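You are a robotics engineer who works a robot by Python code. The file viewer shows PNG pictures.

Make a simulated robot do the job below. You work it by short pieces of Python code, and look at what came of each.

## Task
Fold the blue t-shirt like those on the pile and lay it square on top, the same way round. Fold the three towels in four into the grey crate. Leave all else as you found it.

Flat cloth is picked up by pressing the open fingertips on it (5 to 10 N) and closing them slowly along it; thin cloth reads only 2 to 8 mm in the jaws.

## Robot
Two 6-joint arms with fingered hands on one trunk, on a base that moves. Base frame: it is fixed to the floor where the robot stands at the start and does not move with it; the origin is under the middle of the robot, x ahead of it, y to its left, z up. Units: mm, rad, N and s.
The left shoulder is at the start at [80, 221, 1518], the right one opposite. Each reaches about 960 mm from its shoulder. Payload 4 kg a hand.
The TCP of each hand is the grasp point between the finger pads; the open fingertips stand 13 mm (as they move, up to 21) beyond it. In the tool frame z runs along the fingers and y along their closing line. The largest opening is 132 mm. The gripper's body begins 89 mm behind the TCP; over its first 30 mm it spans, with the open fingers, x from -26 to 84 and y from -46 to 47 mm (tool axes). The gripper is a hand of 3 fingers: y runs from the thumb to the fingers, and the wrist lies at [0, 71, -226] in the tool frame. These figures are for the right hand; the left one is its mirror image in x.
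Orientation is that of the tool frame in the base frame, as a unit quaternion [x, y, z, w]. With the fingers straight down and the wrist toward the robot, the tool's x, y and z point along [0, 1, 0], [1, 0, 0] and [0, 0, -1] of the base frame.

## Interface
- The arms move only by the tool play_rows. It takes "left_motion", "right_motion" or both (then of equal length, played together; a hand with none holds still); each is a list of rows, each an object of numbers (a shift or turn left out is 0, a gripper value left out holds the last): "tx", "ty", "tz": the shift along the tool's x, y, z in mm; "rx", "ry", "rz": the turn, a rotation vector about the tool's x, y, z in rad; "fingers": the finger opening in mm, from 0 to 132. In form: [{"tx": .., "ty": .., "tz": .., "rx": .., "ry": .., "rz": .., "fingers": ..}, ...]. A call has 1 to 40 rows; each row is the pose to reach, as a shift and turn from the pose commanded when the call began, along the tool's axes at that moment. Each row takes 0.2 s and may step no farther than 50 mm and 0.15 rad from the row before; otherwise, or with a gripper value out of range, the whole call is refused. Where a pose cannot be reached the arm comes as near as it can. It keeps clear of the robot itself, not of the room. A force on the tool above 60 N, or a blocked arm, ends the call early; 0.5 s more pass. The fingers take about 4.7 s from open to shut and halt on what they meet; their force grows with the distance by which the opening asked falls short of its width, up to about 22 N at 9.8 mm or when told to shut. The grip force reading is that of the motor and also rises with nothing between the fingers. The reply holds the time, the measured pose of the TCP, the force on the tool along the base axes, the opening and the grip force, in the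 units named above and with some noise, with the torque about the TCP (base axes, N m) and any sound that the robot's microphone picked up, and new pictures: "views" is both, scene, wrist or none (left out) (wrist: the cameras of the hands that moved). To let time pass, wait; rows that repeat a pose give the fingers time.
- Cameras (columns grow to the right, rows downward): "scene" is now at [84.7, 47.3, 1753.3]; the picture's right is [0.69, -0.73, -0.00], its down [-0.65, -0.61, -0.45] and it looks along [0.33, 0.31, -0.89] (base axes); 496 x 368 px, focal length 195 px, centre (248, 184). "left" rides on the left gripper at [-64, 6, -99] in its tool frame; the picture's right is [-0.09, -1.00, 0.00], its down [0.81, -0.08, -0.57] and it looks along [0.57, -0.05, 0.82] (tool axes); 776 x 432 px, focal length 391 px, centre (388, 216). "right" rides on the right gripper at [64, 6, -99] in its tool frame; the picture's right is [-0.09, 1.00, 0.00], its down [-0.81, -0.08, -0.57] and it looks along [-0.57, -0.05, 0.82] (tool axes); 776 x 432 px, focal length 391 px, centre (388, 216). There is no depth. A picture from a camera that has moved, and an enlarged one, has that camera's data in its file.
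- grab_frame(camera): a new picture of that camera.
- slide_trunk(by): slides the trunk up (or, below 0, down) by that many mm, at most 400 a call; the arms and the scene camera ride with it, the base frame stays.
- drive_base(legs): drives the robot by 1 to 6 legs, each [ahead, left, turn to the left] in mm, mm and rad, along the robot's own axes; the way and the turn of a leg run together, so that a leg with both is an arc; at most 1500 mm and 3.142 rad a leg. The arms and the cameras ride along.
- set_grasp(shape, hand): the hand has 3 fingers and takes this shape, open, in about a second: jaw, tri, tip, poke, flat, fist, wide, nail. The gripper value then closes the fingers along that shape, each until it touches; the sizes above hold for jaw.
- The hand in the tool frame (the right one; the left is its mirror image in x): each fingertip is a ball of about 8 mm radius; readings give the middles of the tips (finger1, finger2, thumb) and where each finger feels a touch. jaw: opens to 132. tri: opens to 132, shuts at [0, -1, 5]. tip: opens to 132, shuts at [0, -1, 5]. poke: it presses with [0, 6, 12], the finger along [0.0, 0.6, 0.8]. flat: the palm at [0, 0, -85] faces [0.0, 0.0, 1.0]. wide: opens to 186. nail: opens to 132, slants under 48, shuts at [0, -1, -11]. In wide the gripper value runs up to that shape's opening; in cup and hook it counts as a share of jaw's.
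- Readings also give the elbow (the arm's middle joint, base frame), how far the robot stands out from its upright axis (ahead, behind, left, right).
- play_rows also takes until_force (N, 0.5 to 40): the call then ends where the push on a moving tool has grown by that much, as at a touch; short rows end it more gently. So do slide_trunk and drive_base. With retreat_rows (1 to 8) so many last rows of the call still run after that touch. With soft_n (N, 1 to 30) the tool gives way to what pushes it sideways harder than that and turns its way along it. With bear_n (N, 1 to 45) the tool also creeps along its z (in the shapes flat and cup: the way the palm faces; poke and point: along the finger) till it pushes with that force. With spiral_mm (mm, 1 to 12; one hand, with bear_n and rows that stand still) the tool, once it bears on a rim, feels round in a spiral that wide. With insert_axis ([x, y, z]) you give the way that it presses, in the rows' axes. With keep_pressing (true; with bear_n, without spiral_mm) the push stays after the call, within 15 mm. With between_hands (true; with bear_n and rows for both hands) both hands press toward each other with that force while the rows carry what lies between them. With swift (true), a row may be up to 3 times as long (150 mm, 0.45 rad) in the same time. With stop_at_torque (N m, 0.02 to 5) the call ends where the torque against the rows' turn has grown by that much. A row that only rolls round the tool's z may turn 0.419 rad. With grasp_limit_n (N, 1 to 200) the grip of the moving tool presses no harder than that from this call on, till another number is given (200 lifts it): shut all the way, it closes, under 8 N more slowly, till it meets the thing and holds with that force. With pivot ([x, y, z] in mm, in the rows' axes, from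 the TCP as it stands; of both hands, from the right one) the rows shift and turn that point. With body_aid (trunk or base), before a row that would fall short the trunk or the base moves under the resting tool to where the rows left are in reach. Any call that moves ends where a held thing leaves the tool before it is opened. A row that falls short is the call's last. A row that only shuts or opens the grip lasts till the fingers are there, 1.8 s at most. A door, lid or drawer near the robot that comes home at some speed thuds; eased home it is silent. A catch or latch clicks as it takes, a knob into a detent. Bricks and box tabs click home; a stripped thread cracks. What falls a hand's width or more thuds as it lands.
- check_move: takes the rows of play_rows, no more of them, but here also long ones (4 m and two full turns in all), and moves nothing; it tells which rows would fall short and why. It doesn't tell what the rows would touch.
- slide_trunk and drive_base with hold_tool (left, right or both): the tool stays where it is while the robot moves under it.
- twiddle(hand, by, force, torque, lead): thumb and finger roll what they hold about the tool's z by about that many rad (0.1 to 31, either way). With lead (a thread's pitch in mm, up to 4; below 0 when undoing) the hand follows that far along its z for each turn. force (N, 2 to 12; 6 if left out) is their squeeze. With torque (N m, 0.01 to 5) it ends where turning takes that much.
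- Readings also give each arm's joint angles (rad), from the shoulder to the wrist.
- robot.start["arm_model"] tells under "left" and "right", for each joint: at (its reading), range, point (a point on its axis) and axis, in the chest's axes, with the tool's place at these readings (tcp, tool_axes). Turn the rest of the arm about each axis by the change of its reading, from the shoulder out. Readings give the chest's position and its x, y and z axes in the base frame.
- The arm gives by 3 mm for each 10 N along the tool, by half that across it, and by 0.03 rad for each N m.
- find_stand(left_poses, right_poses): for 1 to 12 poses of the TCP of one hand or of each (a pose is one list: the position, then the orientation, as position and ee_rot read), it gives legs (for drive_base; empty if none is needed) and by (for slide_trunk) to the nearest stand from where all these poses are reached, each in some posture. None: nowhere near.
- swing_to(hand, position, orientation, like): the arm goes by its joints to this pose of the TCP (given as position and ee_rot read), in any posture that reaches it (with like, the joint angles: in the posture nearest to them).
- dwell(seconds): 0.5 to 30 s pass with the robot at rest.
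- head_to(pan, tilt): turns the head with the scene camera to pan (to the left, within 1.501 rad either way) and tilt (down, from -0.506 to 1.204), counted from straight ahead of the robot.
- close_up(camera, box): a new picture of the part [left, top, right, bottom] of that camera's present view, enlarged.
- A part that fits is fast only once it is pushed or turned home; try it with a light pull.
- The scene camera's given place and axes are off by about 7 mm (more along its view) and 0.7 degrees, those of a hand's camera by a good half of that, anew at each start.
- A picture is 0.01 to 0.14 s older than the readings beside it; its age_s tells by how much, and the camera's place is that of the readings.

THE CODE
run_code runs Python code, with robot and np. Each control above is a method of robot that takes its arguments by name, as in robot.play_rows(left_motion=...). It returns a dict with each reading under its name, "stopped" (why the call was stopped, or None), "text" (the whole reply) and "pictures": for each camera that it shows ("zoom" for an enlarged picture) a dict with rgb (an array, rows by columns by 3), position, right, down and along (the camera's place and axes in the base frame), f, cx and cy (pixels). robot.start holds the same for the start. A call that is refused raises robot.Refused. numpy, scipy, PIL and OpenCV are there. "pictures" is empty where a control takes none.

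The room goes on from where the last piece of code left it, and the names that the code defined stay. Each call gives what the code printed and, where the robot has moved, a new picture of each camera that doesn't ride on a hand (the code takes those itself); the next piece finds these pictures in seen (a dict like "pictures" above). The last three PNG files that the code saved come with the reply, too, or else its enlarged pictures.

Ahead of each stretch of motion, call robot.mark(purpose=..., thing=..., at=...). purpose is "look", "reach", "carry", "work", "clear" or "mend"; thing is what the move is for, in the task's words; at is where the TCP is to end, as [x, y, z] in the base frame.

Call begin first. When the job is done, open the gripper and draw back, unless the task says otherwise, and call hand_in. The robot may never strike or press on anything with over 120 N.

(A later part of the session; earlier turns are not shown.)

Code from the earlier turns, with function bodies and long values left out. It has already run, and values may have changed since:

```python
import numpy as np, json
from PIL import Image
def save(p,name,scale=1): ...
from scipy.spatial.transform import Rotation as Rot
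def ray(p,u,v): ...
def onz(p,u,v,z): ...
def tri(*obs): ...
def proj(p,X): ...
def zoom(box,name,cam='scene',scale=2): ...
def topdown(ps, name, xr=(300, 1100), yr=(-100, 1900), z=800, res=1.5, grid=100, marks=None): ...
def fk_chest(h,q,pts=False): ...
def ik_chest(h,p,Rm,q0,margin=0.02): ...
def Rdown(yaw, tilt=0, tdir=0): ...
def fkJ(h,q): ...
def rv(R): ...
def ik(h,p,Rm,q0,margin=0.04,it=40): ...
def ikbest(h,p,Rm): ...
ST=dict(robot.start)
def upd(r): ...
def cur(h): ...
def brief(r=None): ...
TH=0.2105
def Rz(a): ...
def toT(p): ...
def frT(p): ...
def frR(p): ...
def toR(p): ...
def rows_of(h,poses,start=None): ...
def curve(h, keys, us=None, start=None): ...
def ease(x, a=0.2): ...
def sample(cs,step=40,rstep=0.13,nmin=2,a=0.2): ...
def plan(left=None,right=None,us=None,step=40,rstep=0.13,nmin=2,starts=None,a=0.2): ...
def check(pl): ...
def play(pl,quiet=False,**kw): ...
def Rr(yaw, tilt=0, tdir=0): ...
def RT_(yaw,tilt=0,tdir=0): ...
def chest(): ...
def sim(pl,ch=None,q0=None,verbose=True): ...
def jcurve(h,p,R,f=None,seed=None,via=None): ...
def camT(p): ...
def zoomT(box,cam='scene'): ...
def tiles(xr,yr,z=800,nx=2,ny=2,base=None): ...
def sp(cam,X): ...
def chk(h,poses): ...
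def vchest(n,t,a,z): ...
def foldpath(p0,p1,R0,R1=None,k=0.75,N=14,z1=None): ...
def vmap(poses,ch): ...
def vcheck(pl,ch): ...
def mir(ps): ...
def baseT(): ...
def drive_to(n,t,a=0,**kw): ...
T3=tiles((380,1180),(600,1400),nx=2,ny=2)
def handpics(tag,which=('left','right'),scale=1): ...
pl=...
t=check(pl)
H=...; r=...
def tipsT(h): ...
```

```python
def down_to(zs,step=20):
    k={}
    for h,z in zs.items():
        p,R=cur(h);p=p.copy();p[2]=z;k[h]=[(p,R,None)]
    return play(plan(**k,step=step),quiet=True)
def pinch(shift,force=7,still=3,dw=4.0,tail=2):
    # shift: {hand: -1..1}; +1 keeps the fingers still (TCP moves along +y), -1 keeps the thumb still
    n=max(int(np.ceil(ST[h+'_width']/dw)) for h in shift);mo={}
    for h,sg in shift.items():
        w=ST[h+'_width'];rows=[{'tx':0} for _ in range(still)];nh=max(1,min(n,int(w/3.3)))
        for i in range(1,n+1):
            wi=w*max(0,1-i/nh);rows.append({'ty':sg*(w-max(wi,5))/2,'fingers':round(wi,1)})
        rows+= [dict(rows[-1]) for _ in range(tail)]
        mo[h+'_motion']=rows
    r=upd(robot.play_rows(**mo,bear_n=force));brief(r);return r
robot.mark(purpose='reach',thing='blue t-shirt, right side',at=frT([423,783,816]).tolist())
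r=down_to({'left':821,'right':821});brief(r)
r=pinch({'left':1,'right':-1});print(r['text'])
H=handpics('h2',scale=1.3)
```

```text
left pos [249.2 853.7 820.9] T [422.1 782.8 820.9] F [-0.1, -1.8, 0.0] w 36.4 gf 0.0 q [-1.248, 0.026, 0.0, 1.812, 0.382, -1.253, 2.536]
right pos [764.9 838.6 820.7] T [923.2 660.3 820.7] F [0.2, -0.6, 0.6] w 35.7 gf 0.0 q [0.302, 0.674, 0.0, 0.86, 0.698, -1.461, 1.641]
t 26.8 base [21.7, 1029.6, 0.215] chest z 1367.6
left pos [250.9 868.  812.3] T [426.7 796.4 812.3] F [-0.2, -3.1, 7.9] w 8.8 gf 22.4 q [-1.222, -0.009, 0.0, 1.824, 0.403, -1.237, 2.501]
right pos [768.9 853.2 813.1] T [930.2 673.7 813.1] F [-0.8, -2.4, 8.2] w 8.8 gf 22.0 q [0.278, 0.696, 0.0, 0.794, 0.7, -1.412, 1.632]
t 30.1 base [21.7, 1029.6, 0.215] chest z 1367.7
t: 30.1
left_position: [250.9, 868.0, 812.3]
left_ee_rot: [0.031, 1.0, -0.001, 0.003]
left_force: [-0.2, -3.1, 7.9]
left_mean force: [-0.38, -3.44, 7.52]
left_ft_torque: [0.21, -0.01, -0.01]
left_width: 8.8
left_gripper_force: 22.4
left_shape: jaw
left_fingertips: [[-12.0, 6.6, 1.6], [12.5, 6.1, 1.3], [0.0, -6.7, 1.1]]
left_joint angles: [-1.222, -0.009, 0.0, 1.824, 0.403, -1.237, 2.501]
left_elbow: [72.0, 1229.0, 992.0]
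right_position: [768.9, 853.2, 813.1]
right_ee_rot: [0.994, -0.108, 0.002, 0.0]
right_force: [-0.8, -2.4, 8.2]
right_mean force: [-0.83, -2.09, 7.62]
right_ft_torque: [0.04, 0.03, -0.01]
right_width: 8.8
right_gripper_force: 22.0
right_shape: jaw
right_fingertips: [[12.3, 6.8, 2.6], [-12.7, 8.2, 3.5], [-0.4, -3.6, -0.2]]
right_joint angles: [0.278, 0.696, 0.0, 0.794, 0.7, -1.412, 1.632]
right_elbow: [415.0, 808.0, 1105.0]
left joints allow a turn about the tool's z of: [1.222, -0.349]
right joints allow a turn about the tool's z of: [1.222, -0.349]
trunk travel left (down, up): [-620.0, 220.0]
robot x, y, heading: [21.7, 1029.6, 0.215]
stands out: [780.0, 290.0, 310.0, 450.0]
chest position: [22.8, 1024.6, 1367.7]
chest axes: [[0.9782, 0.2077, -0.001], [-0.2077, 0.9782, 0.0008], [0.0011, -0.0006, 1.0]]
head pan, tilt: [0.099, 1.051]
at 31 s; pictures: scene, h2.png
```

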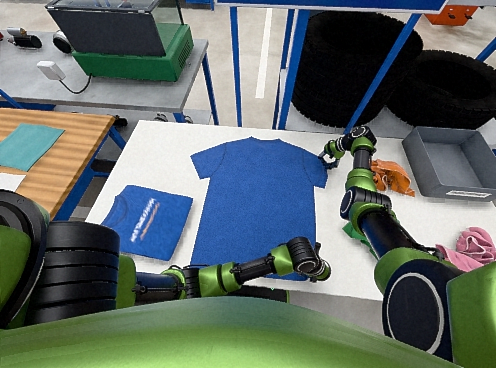

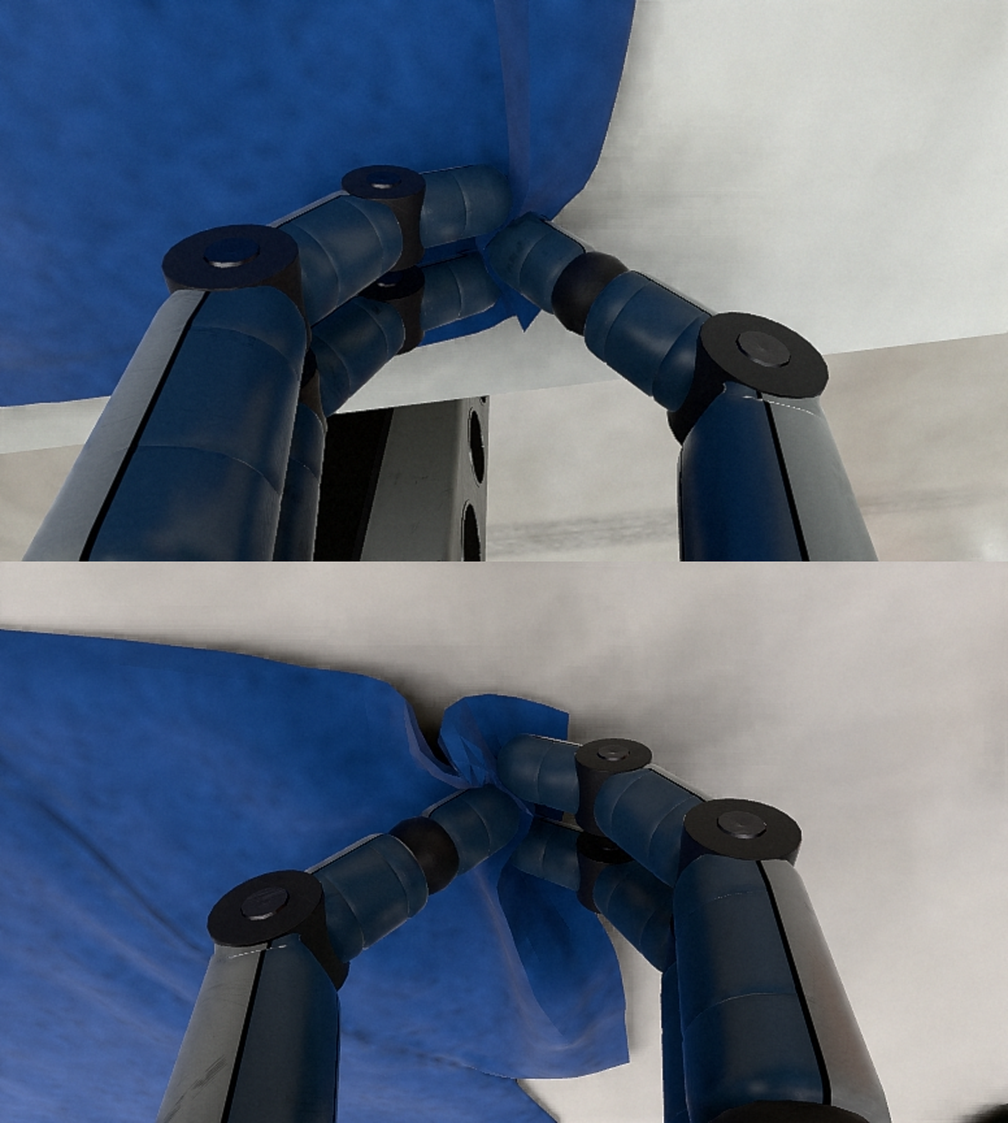

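```python
def arc(h,p1T,R1=None,k=0.75,ph0=0,ph1=np.pi,p0T=None,R0=None,hmax=None):
    pc,Rc=cur(h);p0=toT(pc) if p0T is None else np.array(p0T,float);R0=Rc if R0 is None else R0
    p1=np.array(p1T,float);d=np.linalg.norm((p1-p0)[:2])/2;hh=hmax or k*d
    w=np.zeros(3) if R1 is None else rv(R1@R0.T)
    def fn(s):
        ph=ph0+(ph1-ph0)*s;u=(1-np.cos(ph))/2
        return frT(p0+(p1-p0)*u+[0,0,hh*np.sin(ph)]),Rot.from_rotvec(w*u).as_matrix()@R0,None
    return fn
A0={h:(toT(cur(h)[0]),cur(h)[1]) for h in('left','right')}
goal={'left':([427,922,824],RT_(1.7)),'right':([932,1050,826],RT_(-1.55))}
def foldplan(ph0,ph1,k=0.75,step=25):
    return sample({h:arc(h,goal[h][0],goal[h][1],k,ph0,ph1,A0[h][0],A0[h][1]) for h in goal},step,0.1)
sim(foldplan(0,np.pi));print(check(foldplan(0,np.pi)))
robot.mark(purpose='work',thing='fold the right side of the blue t-shirt in',at=frT(goal['right'][0]).tolist())
r=play(foldplan(0,np.pi*0.5))
H=handpics('h3',scale=1.3)
T4=tiles((380,1180),(600,1400),nx=2,ny=2)
topdown(T4,'t4.png',xr=(330,1180),yr=(560,1460),res=1.0);
```

```text
left n 30 maxerr 0.1 at 16 q end [-1.13, -0.35, 0.0, 2.17, 0.22, -1.15, 2.81] q6min -1.34 elbow zmin 991
right n 30 maxerr 5.9 at 29 q end [-0.32, 0.97, 0.0, 0.31, 0.73, -1.15, 1.6] q6min -1.70 elbow zmin 1098
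every row is in reach
left fingertips at the last pose, as now bent (base frame): [[234.0, 1002.0, 819.0], [211.0, 994.0, 819.0], [227.0, 986.0, 820.0]]
right fingertips at the last pose, as now bent (base frame): [[706.0, 1218.0, 819.0], [683.0, 1212.0, 819.0], [692.0, 1226.0, 823.0]]
left pos [238.  931.  861.5] T [427.3 860.7 861.5] F [-0.7, -1.7, 0.2] w 7.0 gf 22.3 q [-1.187, -0.157, 0.0, 2.122, 0.298, -1.326, 2.709]
right pos [ 730.4 1038.   957.1] T [931.2 862.5 957.1] F [0.0, -1.6, -0.2] w 8.0 gf 22.2 q [-0.028, 0.681, 0.0, 1.248, 0.684, -1.696, 1.976]
t 35.3 base [21.7, 1029.6, 0.215] chest z 1367.6
at 36 s; pictures: scene, h3.png, t4.png
```

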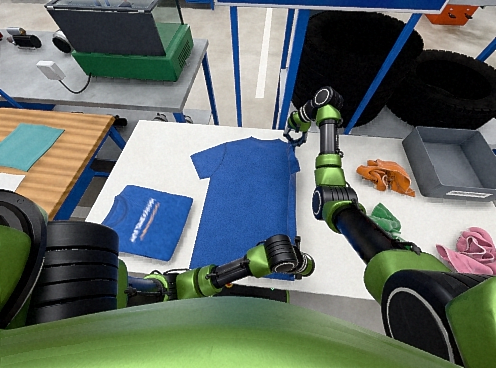

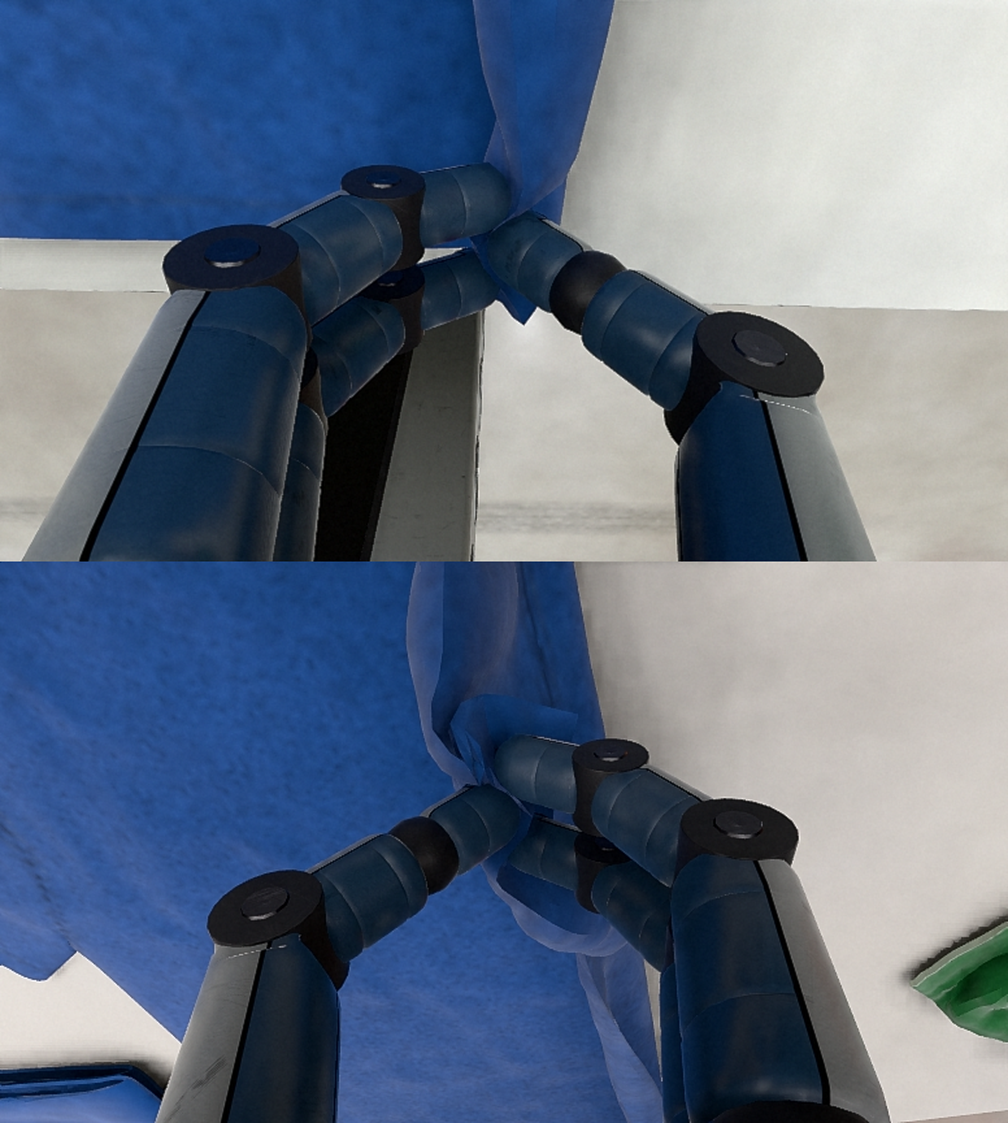

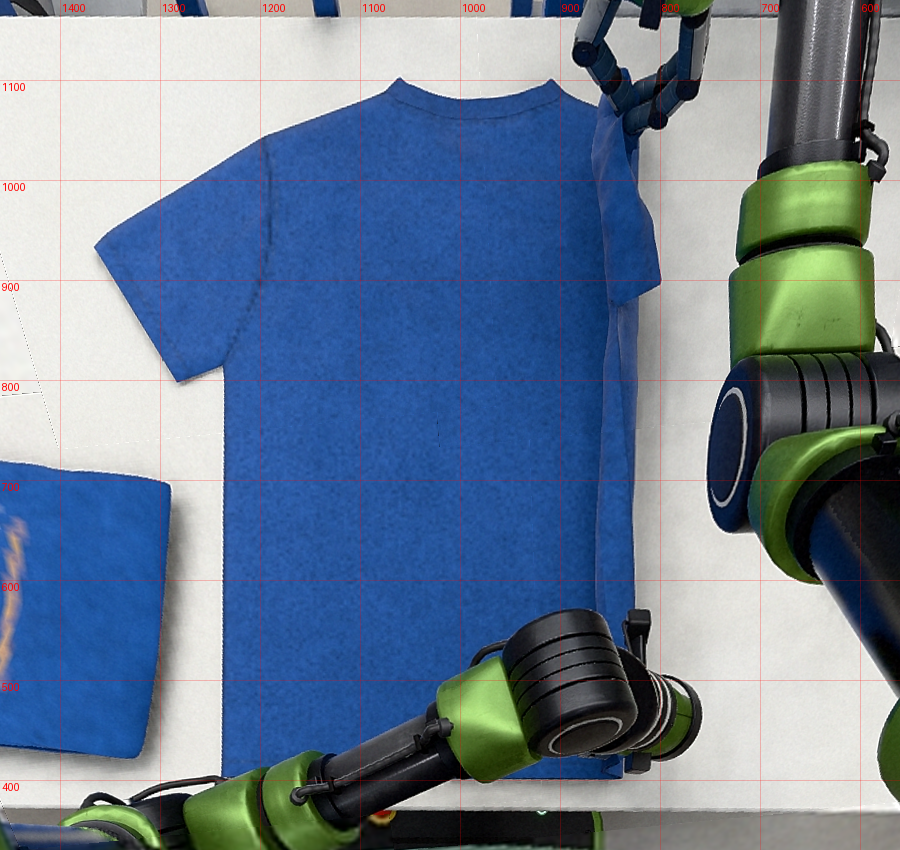

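```python
def arc2(h,p1T,R1=None):
    # quarter ellipse from the top of an arc down to the goal
    pc,Rc=cur(h);p0=toT(pc);p1=np.array(p1T,float);w=np.zeros(3) if R1 is None else rv(R1@Rc.T)
    def fn(s):
        ph=s*np.pi/2;u=np.sin(ph);p=p0+(p1-p0)*u;p[2]=p1[2]+(p0[2]-p1[2])*(0.6*np.cos(ph)+0.4*(1-u))
        return frT(p),Rot.from_rotvec(w*u).as_matrix()@Rc,None
    return fn
goal={'left':([426,902,827],RT_(1.7)),'right':([930,1026,829],RT_(-1.6))}
pl=sample({h:arc2(h,*goal[h]) for h in goal},25,0.1);sim(pl)
r=play(pl)
H=handpics('h3',scale=1.3)
T4=tiles((380,1180),(600,1400),nx=2,ny=2)
topdown(T4,'t4.png',xr=(330,1180),yr=(560,1460),res=1.0,z=805);
```

```text
left n 14 maxerr 0.1 at 3 q end [-1.17, -0.3, 0.0, 2.14, 0.19, -1.17, 2.85] q6min -1.33 elbow zmin 992
right n 14 maxerr 0.3 at 12 q end [-0.29, 0.87, 0.0, 0.51, 0.7, -1.22, 1.69] q6min -1.68 elbow zmin 1103
left pos [228.1 970.9 827.6] T [425.9 901.8 827.6] F [-1.0, -1.7, 0.6] w 7.0 gf 21.7 q [-1.189, -0.295, 0.0, 2.14, 0.173, -1.169, 2.878]
right pos [ 695.1 1197.1  828.3] T [ 929.9 1025.4  828.3] F [-0.6, -1.0, 0.2] w 8.0 gf 21.7 q [-0.284, 0.834, 0.0, 0.588, 0.696, -1.255, 1.716]
t 40.1 base [21.7, 1029.6, 0.215] chest z 1367.6
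at 40 s; pictures: scene, h3.png, t4.png
```

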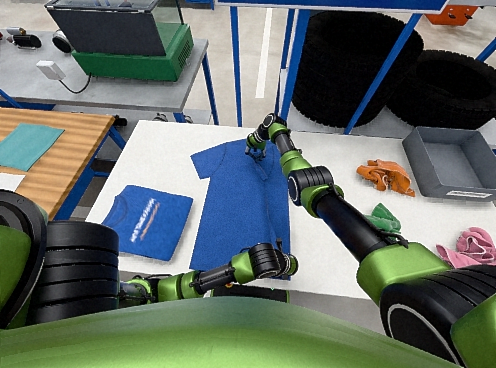

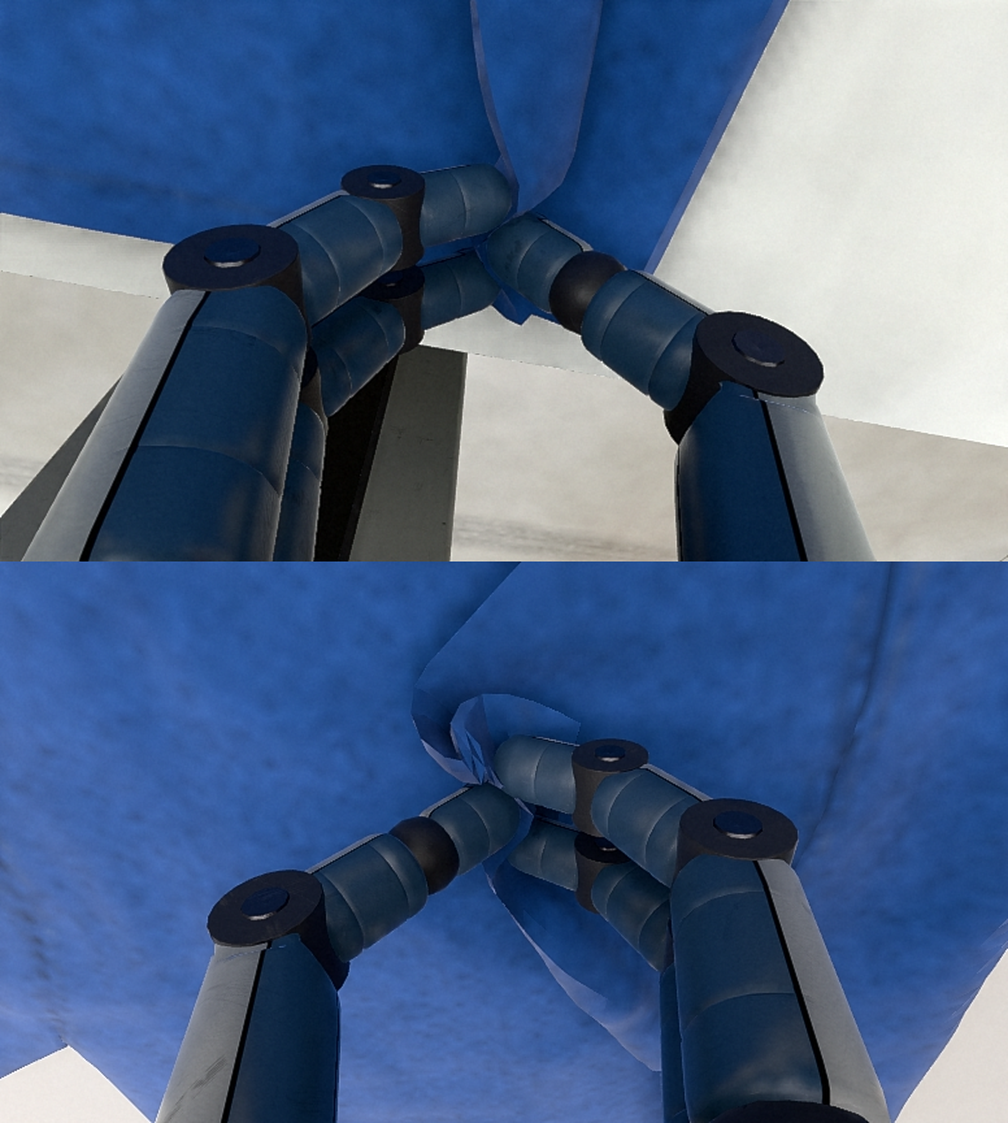

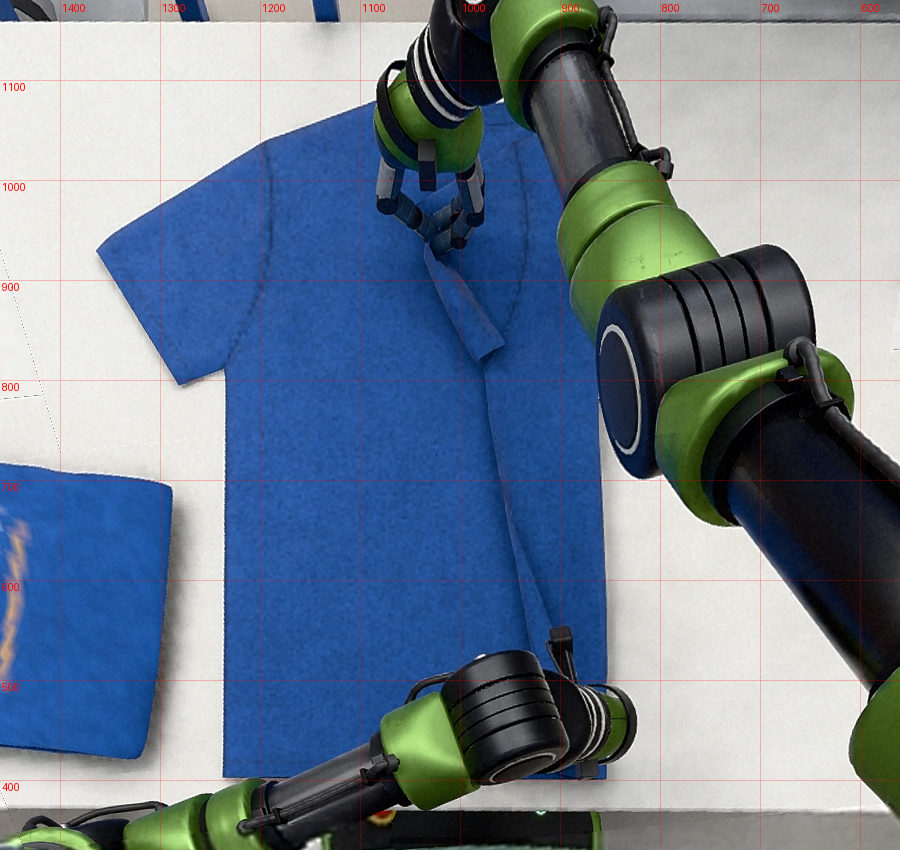

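```python
robot.mark(purpose='clear',thing='right side of the blue t-shirt',at=frT([926,1060,825]).tolist())
pl=plan(left=[(frT([426,902,824]),None,0),(frT([426,918,824]),None,36),(frT([426,945,825]),None,36)],
        right=[(frT([930,1018,825]),None,0),(frT([930,1034,825]),None,36),(frT([926,1062,826]),None,36)],us=[0.15,0.7,1],step=8,nmin=12,a=0.05)
for h in pl: pl[h]=[(p,R,(0 if i<2 else f)) for i,(p,R,f) in enumerate(pl[h])]
print([round(f,1) for _,_,f in pl['left']])
sim(pl)
r=play(pl)
H=handpics('h3',scale=1.3)
T4=tiles((380,1180),(600,1400),nx=2,ny=2)
topdown(T4,'t4.png',xr=(330,1180),yr=(560,1460),res=1.0,z=805);
```

```text
[0, 0, 0.4, 3.4, 8.6, 15.0, 21.9, 28.2, 33.2, 35.8, 36.0, 36.0, 36.0, 36.0, 36.0]
left n 15 maxerr 0.1 at 13 q end [-1.1, -0.41, 0.0, 2.21, 0.23, -1.15, 2.78] q6min -1.17 elbow zmin 998
right n 15 maxerr 0.2 at 14 q end [-0.34, 0.97, 0.0, 0.31, 0.73, -1.11, 1.66] q6min -1.23 elbow zmin 1152
left pos [ 218.9 1013.   824.8] T [425.7 944.9 824.8] F [-0.1, -1.7, 0.1] w 35.3 gf 0.0 q [-1.119, -0.408, 0.0, 2.213, 0.222, -1.143, 2.798]
right pos [ 684.  1231.8  825.5] T [ 926.3 1061.7  825.5] F [-0.1, -1.8, -0.5] w 36.0 gf 0.0 q [-0.34, 0.906, 0.0, 0.44, 0.709, -1.161, 1.709]
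t 43.5 base [21.7, 1029.6, 0.215] chest z 1367.6
at 44 s; pictures: scene, h3.png, t4.png
```

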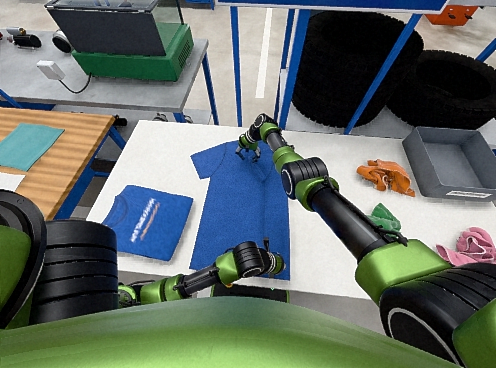

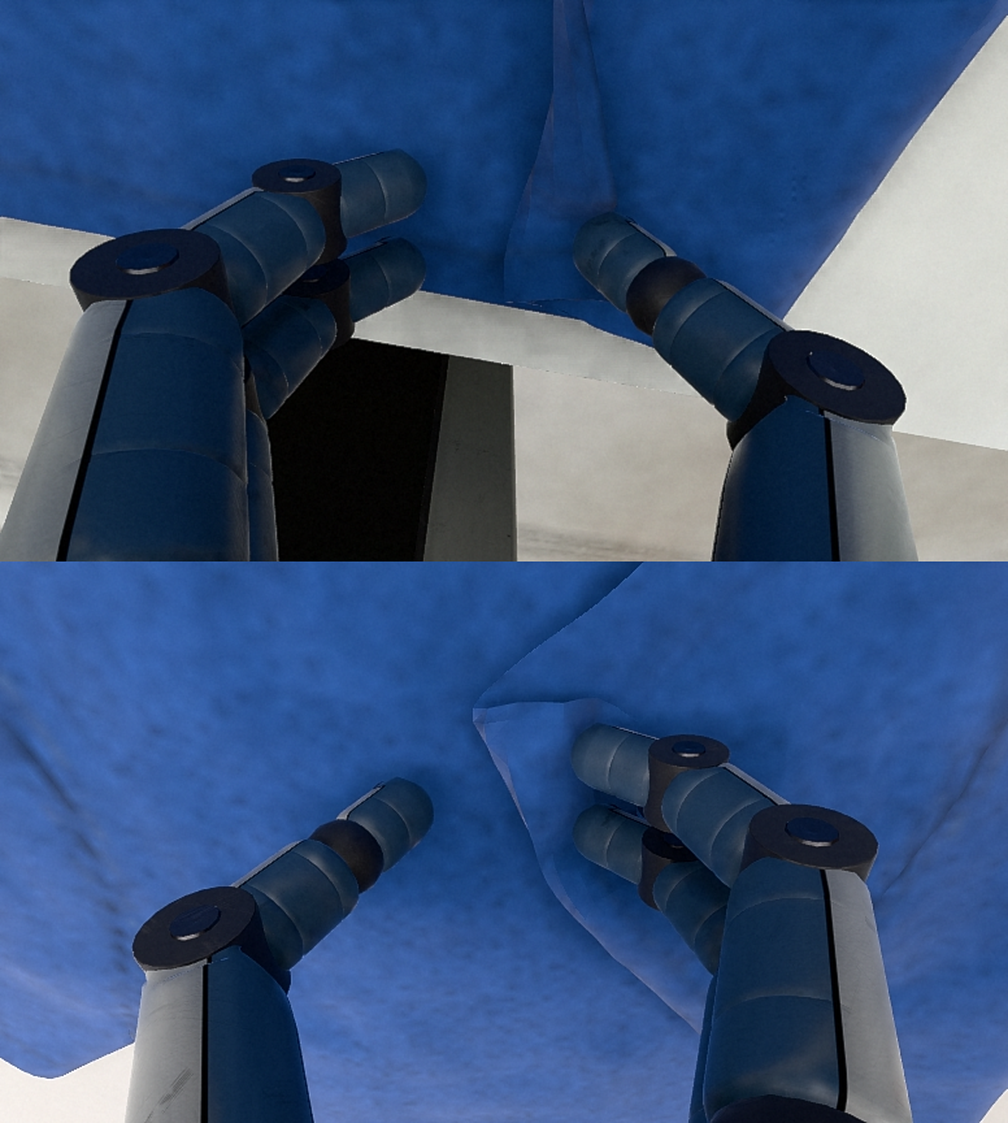

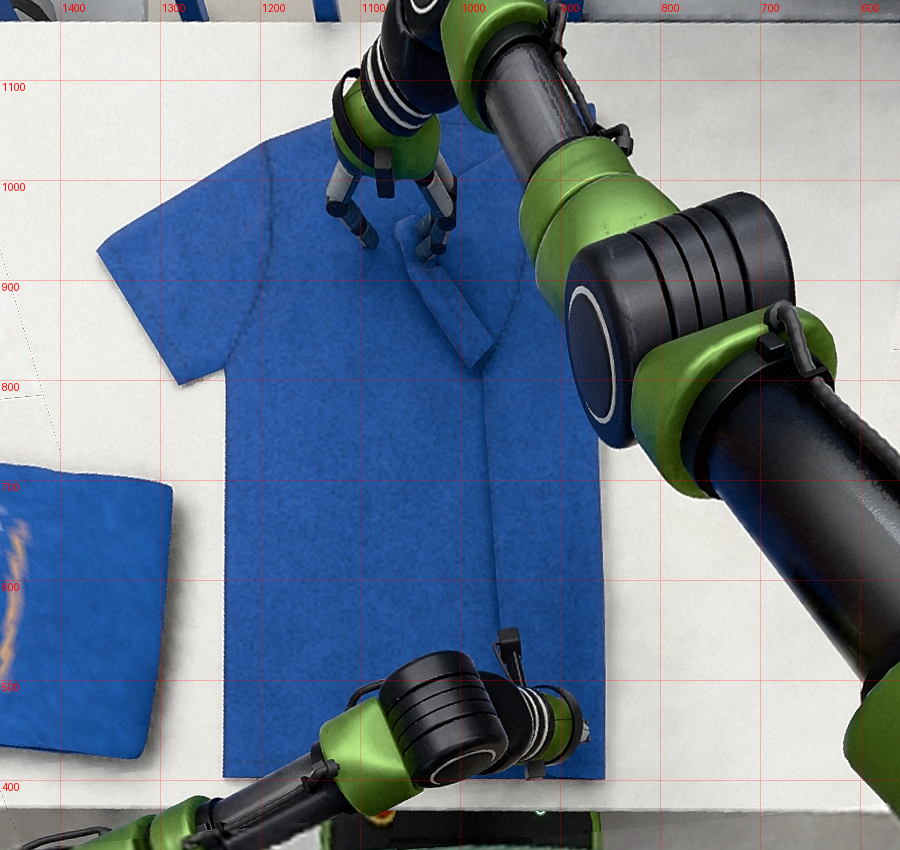

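```python
robot.mark(purpose='work',thing='smooth the folded side of the blue t-shirt',at=frT([895,1115,850]).tolist())
pl=plan(left=[(frT([427,955,823]),None,None),(frT([429,992,823]),None,None),(frT([440,1025,852]),None,None)],
        right=[(frT([920,1071,823]),RT_(-1.62),None),(frT([896,1108,823]),RT_(-1.7),None),(frT([870,1120,852]),RT_(-1.7),None)],us=[0.15,0.65,1],step=12,a=0.1)
sim(pl)
r=play(pl)
H=handpics('h3',scale=1.3)
T4=tiles((380,1180),(600,1400),nx=2,ny=2)
topdown(T4,'t4.png',xr=(330,1180),yr=(560,1460),res=1.0,z=805);
```

```text
left n 14 maxerr 1.1 at 11 q end [-0.81, -0.57, 0.0, 2.38, 0.41, -1.25, 2.5] q6min -1.25 elbow zmin 1009
right n 14 maxerr 1.1 at 6 q end [-0.46, 0.69, 0.0, 0.91, 0.6, -1.23, 2.06] q6min -1.23 elbow zmin 1104
left pos [ 215.7 1094.5  852.2] T [ 439.6 1025.3  852.2] F [-0.5, -1.8, 0.3] w 35.3 gf 0.2 q [-0.833, -0.576, 0.0, 2.391, 0.398, -1.239, 2.515]
right pos [ 615.6 1277.3  852.3] T [ 868.9 1120.5  852.3] F [-0.9, -1.1, -0.5] w 36.0 gf 0.0 q [-0.466, 0.681, 0.0, 0.941, 0.597, -1.25, 2.077]
t 46.9 base [21.7, 1029.6, 0.215] chest z 1367.6
at 47 s; pictures: scene, h3.png, t4.png
```

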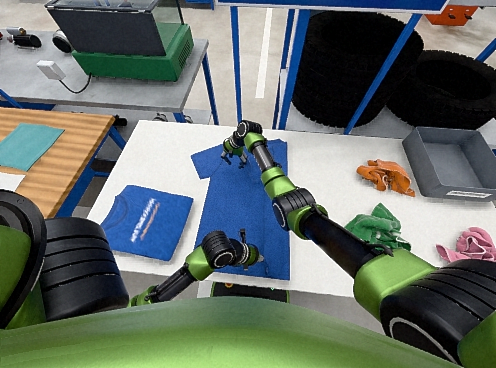

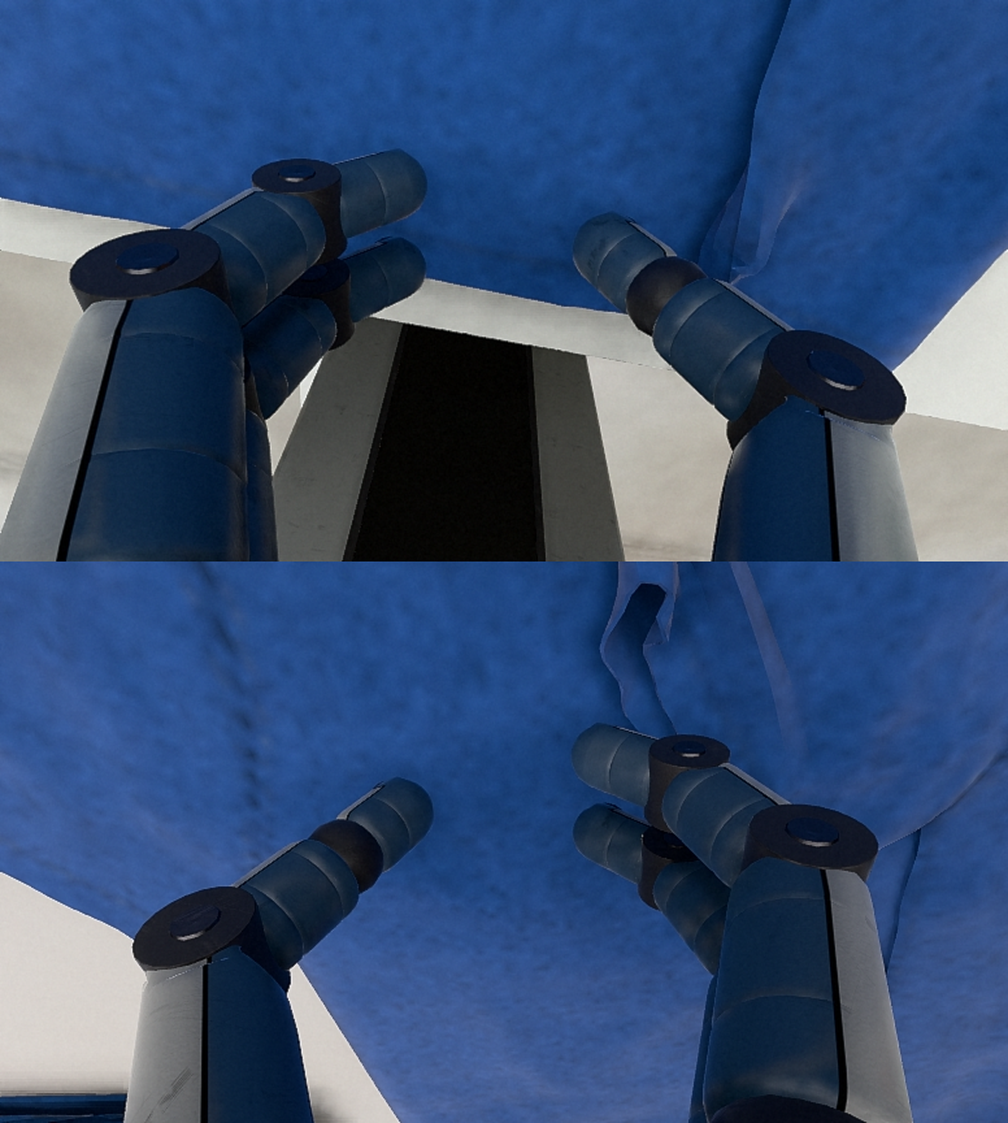

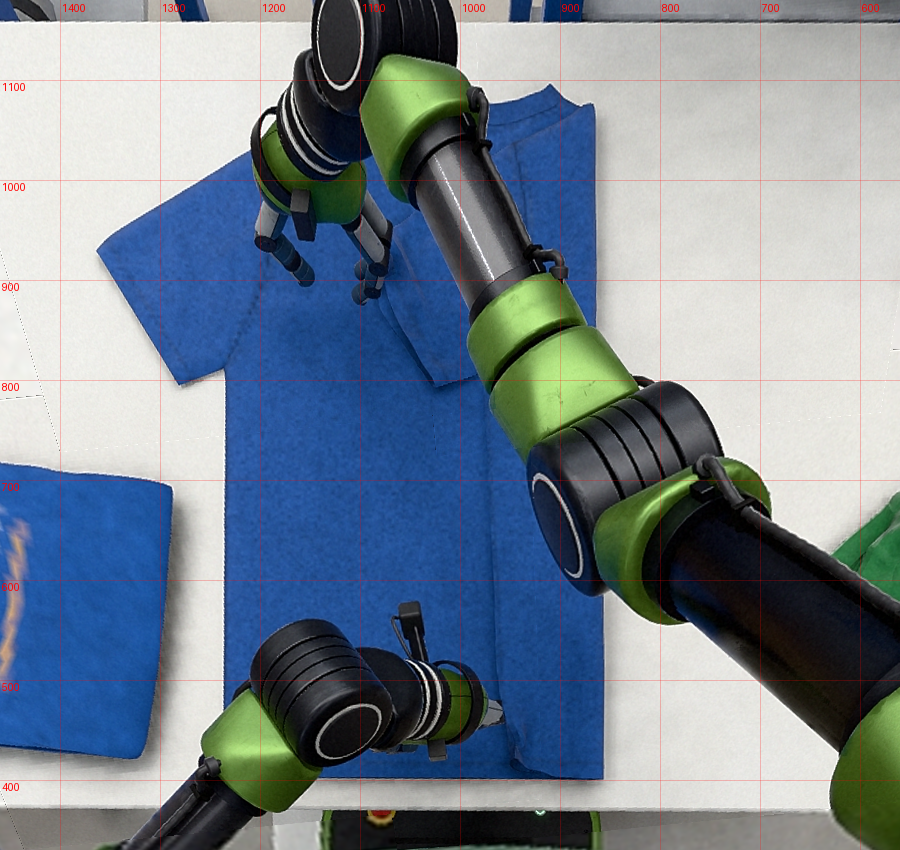

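```python
pl=plan(left=[(frT([540,1200,880]),RT_(2.0),None),(frT([740,1320,885]),RT_(2.15),None),(frT([921,1322,850]),RT_(2.0),None)],
        right=[(frT([720,1040,880]),RT_(-1.7),None),(frT([540,1070,885]),RT_(-1.5),None),(frT([423,1205,850]),RT_(-1.3),None)],us=[0.33,0.66,1],step=45)
sim(pl);t=check(pl);print(t)
if t.startswith('every'):
    robot.mark(purpose='reach',thing='blue t-shirt, left side',at=frT([921,1322,850]).tolist())
    r=play(pl)
    H=handpics('h1',scale=1.3)
    T4=tiles((380,1180),(600,1400),nx=2,ny=2)
    topdown(T4,'t4.png',xr=(330,1180),yr=(560,1460),res=1.0,z=805);
    for h in H: print(h,tipsT(h))
```

```text
left n 22 maxerr 0.1 at 0 q end [0.28, 0.66, 0.0, 0.97, 0.69, -1.52, 1.72] q6min -1.84 elbow zmin 991
right n 22 maxerr 0.2 at 20 q end [-1.23, 0.03, 0.0, 1.89, 0.39, -1.34, 2.55] q6min -1.56 elbow zmin 991
every row is in reach
left fingertips at the last pose, as now bent (base frame): [[616.0, 1515.0, 848.0], [597.0, 1501.0, 848.0], [638.0, 1465.0, 849.0]]
right fingertips at the last pose, as now bent (base frame): [[185.0, 1250.0, 844.0], [164.0, 1238.0, 844.0], [150.0, 1291.0, 845.0]]
left pos [ 622.  1487.2  852.7] T [ 919.  1324.4  852.7] F [-0.7, -2.4, 0.6] w 35.3 gf 0.0 q [0.288, 0.63, 0.0, 1.031, 0.691, -1.543, 1.742]
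right pos [ 162.4 1267.2  849.1] T [ 423.6 1205.3  849.1] F [-0.3, -0.9, 0.3] w 36.0 gf 0.1 q [-1.236, 0.016, 0.0, 1.904, 0.382, -1.326, 2.559]
t 52.6 base [21.7, 1029.6, 0.215] chest z 1367.6
left [[ 918.8 1353.2  847.7]
 [ 896.8 1343.6  847.8]
 [ 930.  1300.1  848.6]]
right [[ 442.2 1183.1  844. ]
 [ 418.6 1176.7  844.4]
 [ 416.9 1230.3  845.2]]
at 53 s; pictures: scene, h1.png, t4.png
```

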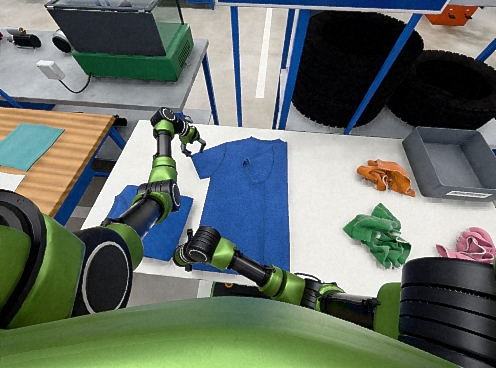

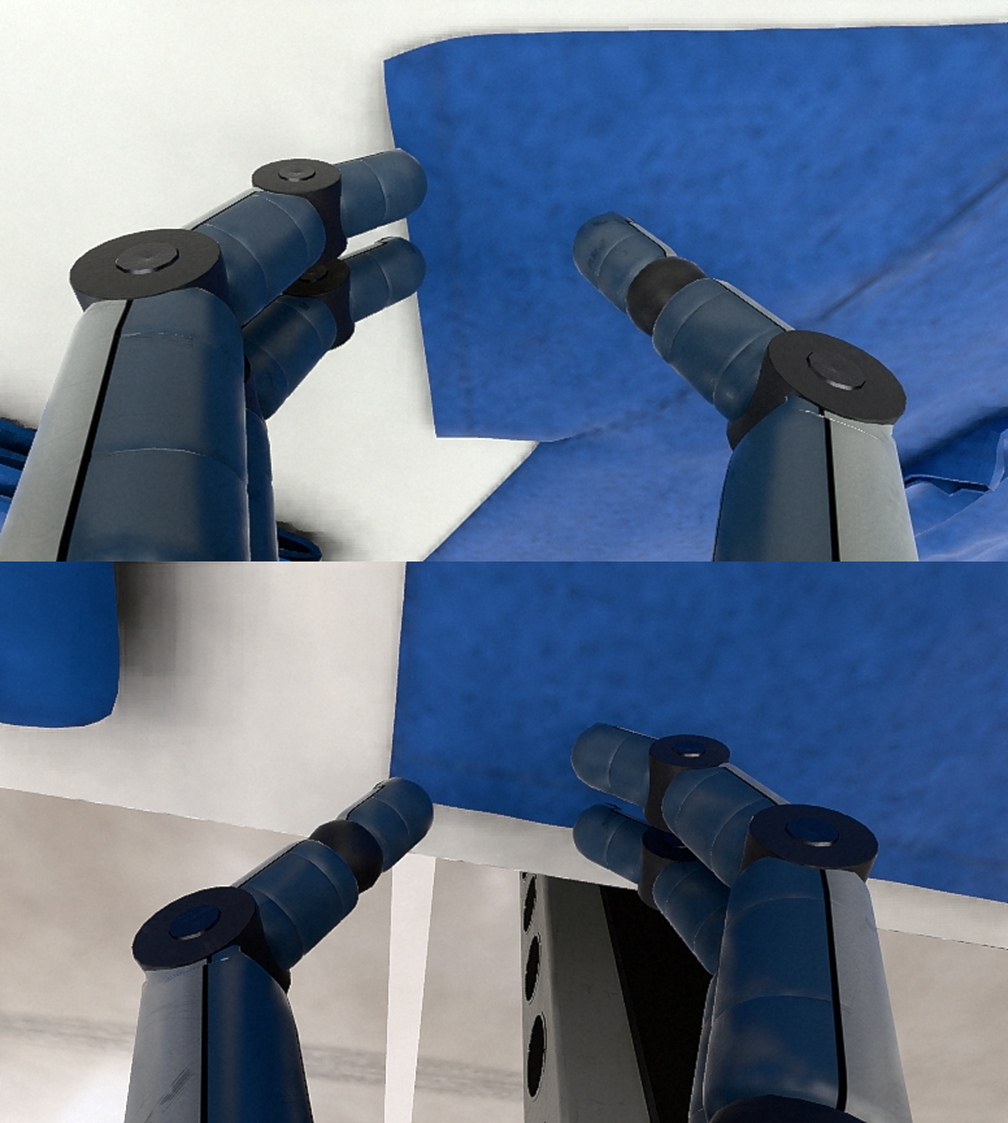

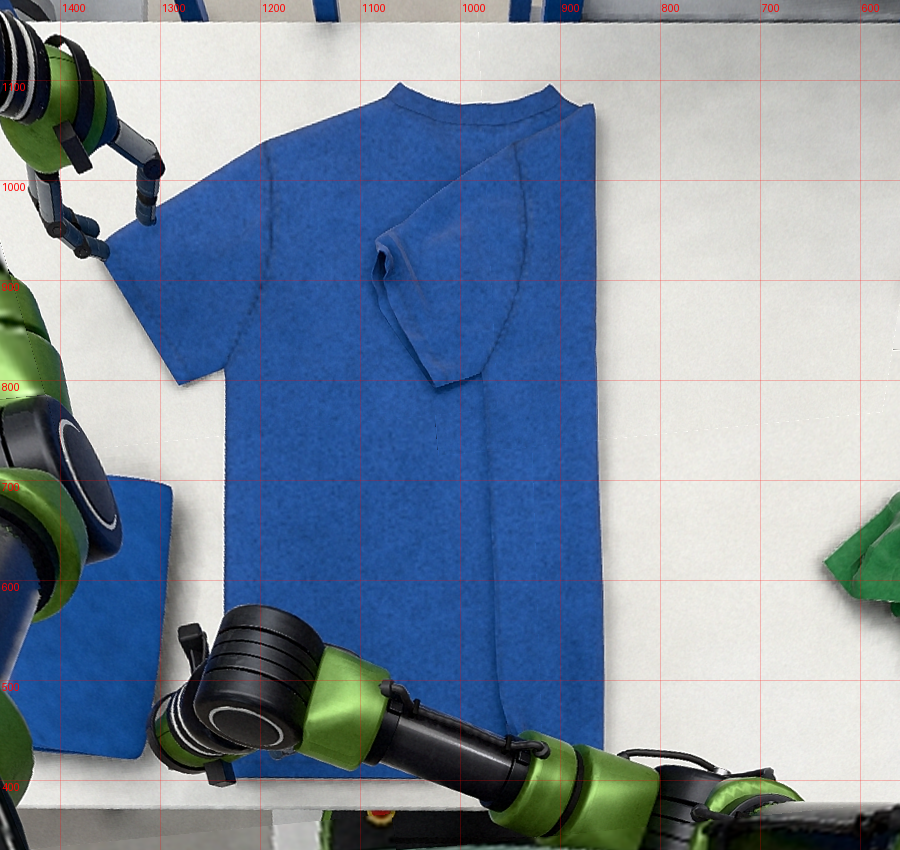

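```python
print('seam',onz(H['right'],406/1.3,2,803),onz(H['right'],391/1.3,775/1.3-432,803),'hem',onz(H['right'],440/1.3,805/1.3-432,803))
print('cuff',onz(H['left'],384/1.3,60/1.3,803),onz(H['left'],436/1.3,437/1.3,803))
robot.mark(purpose='reach',thing='blue t-shirt, left side',at=frT([921,1324,815]).tolist())
r=play(plan(left=[(frT([921,1325,819]),RT_(2.0),None)],right=[(frT([423,1205,819]),RT_(-1.3),None)],step=20),quiet=True)
r=pinch({'left':-1.3,'right':1.3})
H=handpics('h2',scale=1.0)
T4=tiles((380,1180),(600,1400),nx=2,ny=2)
topdown(T4,'t4.png',xr=(330,1180),yr=(560,1460),res=1.0,z=805);
```

```text
seam [ 466.1 1238.6  803. ] [ 406.  1239.5  803. ] hem [ 397.7 1223.1  803. ]
cuff [ 930.9 1369.3  803. ] [ 792.3 1286.2  803. ]
left pos [ 636.1 1473.4  812.4] T [ 929.9 1308.   812.4] F [-2.2, -0.5, 7.9] w 9.4 gf 22.4 q [0.255, 0.672, 0.0, 0.836, 0.693, -1.407, 1.662]
right pos [ 171.1 1249.6  813.3] T [ 428.4 1186.3  813.3] F [-1.0, 0.7, 7.0] w 12.2 gf 22.0 q [-1.203, -0.042, 0.0, 1.861, 0.419, -1.251, 2.48]
t 56.6 base [21.7, 1029.6, 0.215] chest z 1367.6
at 57 s; pictures: scene, h2.png, t4.png
```

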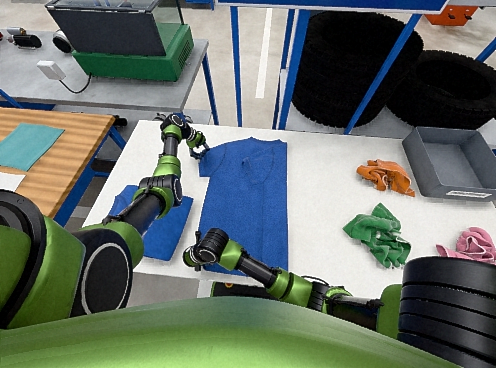

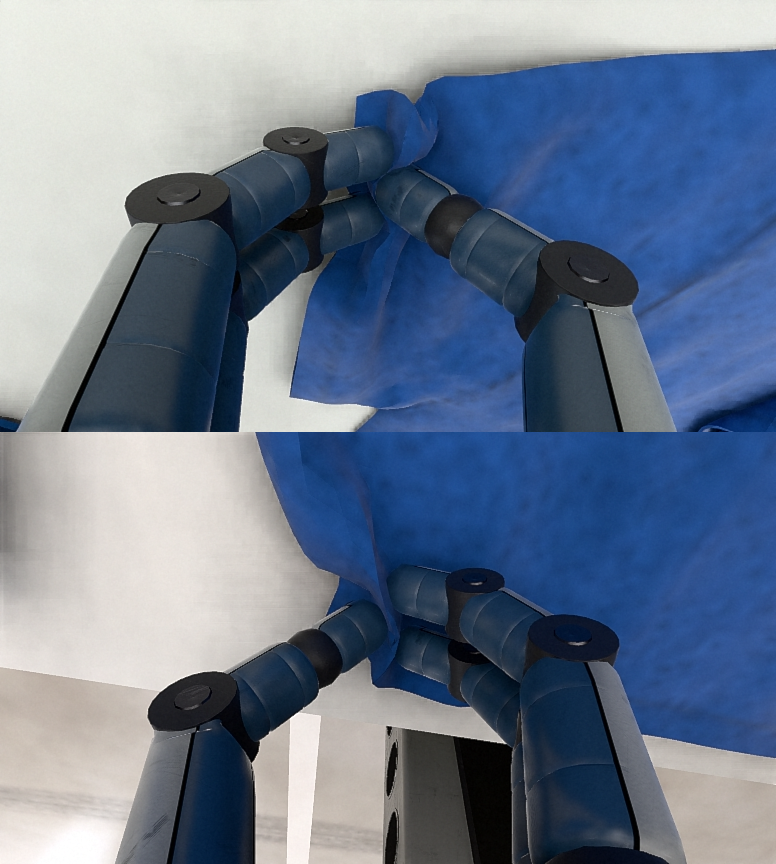

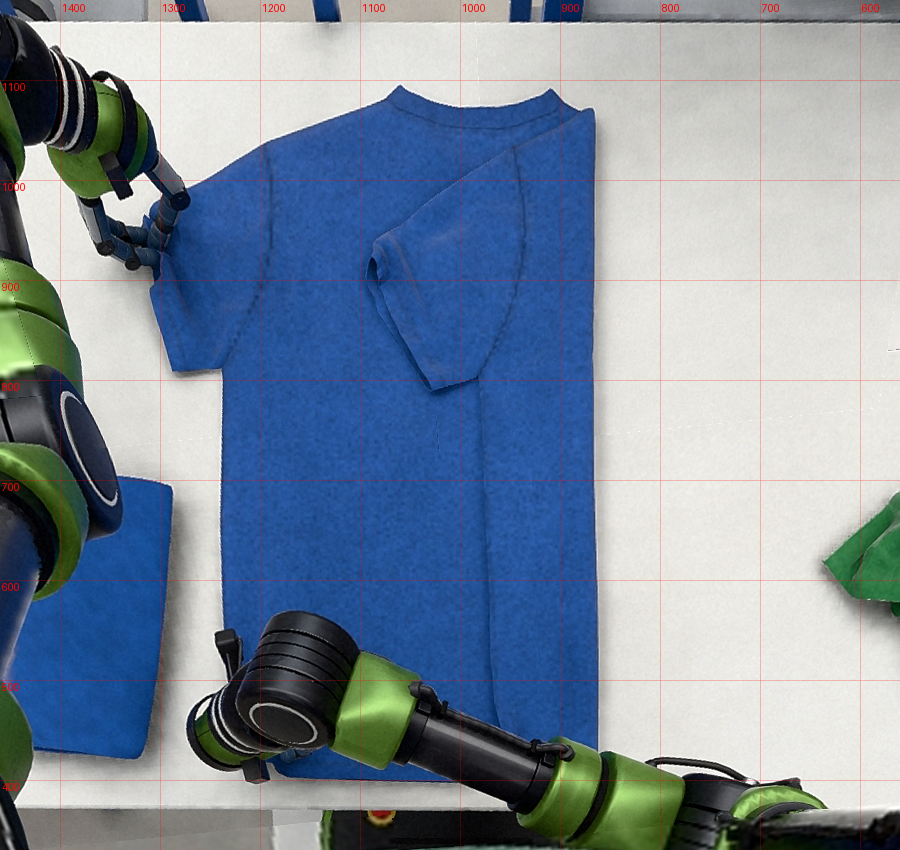

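```python
A0={h:(toT(cur(h)[0]),cur(h)[1]) for h in('left','right')}
goal={'right':([427,1104,826],RT_(-1.65)),'left':([929,1000,832],RT_(1.6))}
pl=sample({'right':arc('right',*goal['right'],hmax=36),'left':arc('left',*goal['left'],k=0.75)},28,0.1)
sim(pl);t=check(pl);print(t)
robot.mark(purpose='work',thing='fold the left side of the blue t-shirt in',at=frT(goal['left'][0]).tolist())
r=play(pl)
H=handpics('h3',scale=1.0)
T4=tiles((380,1180),(600,1400),nx=2,ny=2)
topdown(T4,'t4.png',xr=(330,1180),yr=(560,1460),res=1.0,z=805);
```

```text
right n 22 maxerr 0.1 at 11 q end [-1.17, -0.26, 0.0, 2.11, 0.23, -1.18, 2.8] q6min -1.32 elbow zmin 991
left n 22 maxerr 0.3 at 20 q end [-0.24, 0.81, 0.0, 0.64, 0.7, -1.3, 1.7] q6min -1.66 elbow zmin 1094
every row is in reach
left fingertips at the last pose, as now bent (base frame): [[709.0, 1180.0, 827.0], [686.0, 1175.0, 827.0], [701.0, 1165.0, 829.0]]
right fingertips at the last pose, as now bent (base frame): [[200.0, 1162.0, 821.0], [177.0, 1157.0, 821.0], [186.0, 1176.0, 822.0]]
left pos [ 699.5 1170.9  829.2] T [928.7 998.9 829.2] F [-0.5, -1.7, 1.1] w 7.0 gf 21.7 q [-0.237, 0.778, 0.0, 0.693, 0.696, -1.319, 1.717]
right pos [ 187.4 1167.6  823.5] T [ 427.2 1102.7  823.5] F [-0.1, -0.8, 0.5] w 10.8 gf 22.2 q [-1.18, -0.271, 0.0, 2.108, 0.218, -1.175, 2.81]
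t 62.5 base [21.7, 1029.6, 0.215] chest z 1367.6
at 63 s; pictures: scene, h3.png, t4.png
```

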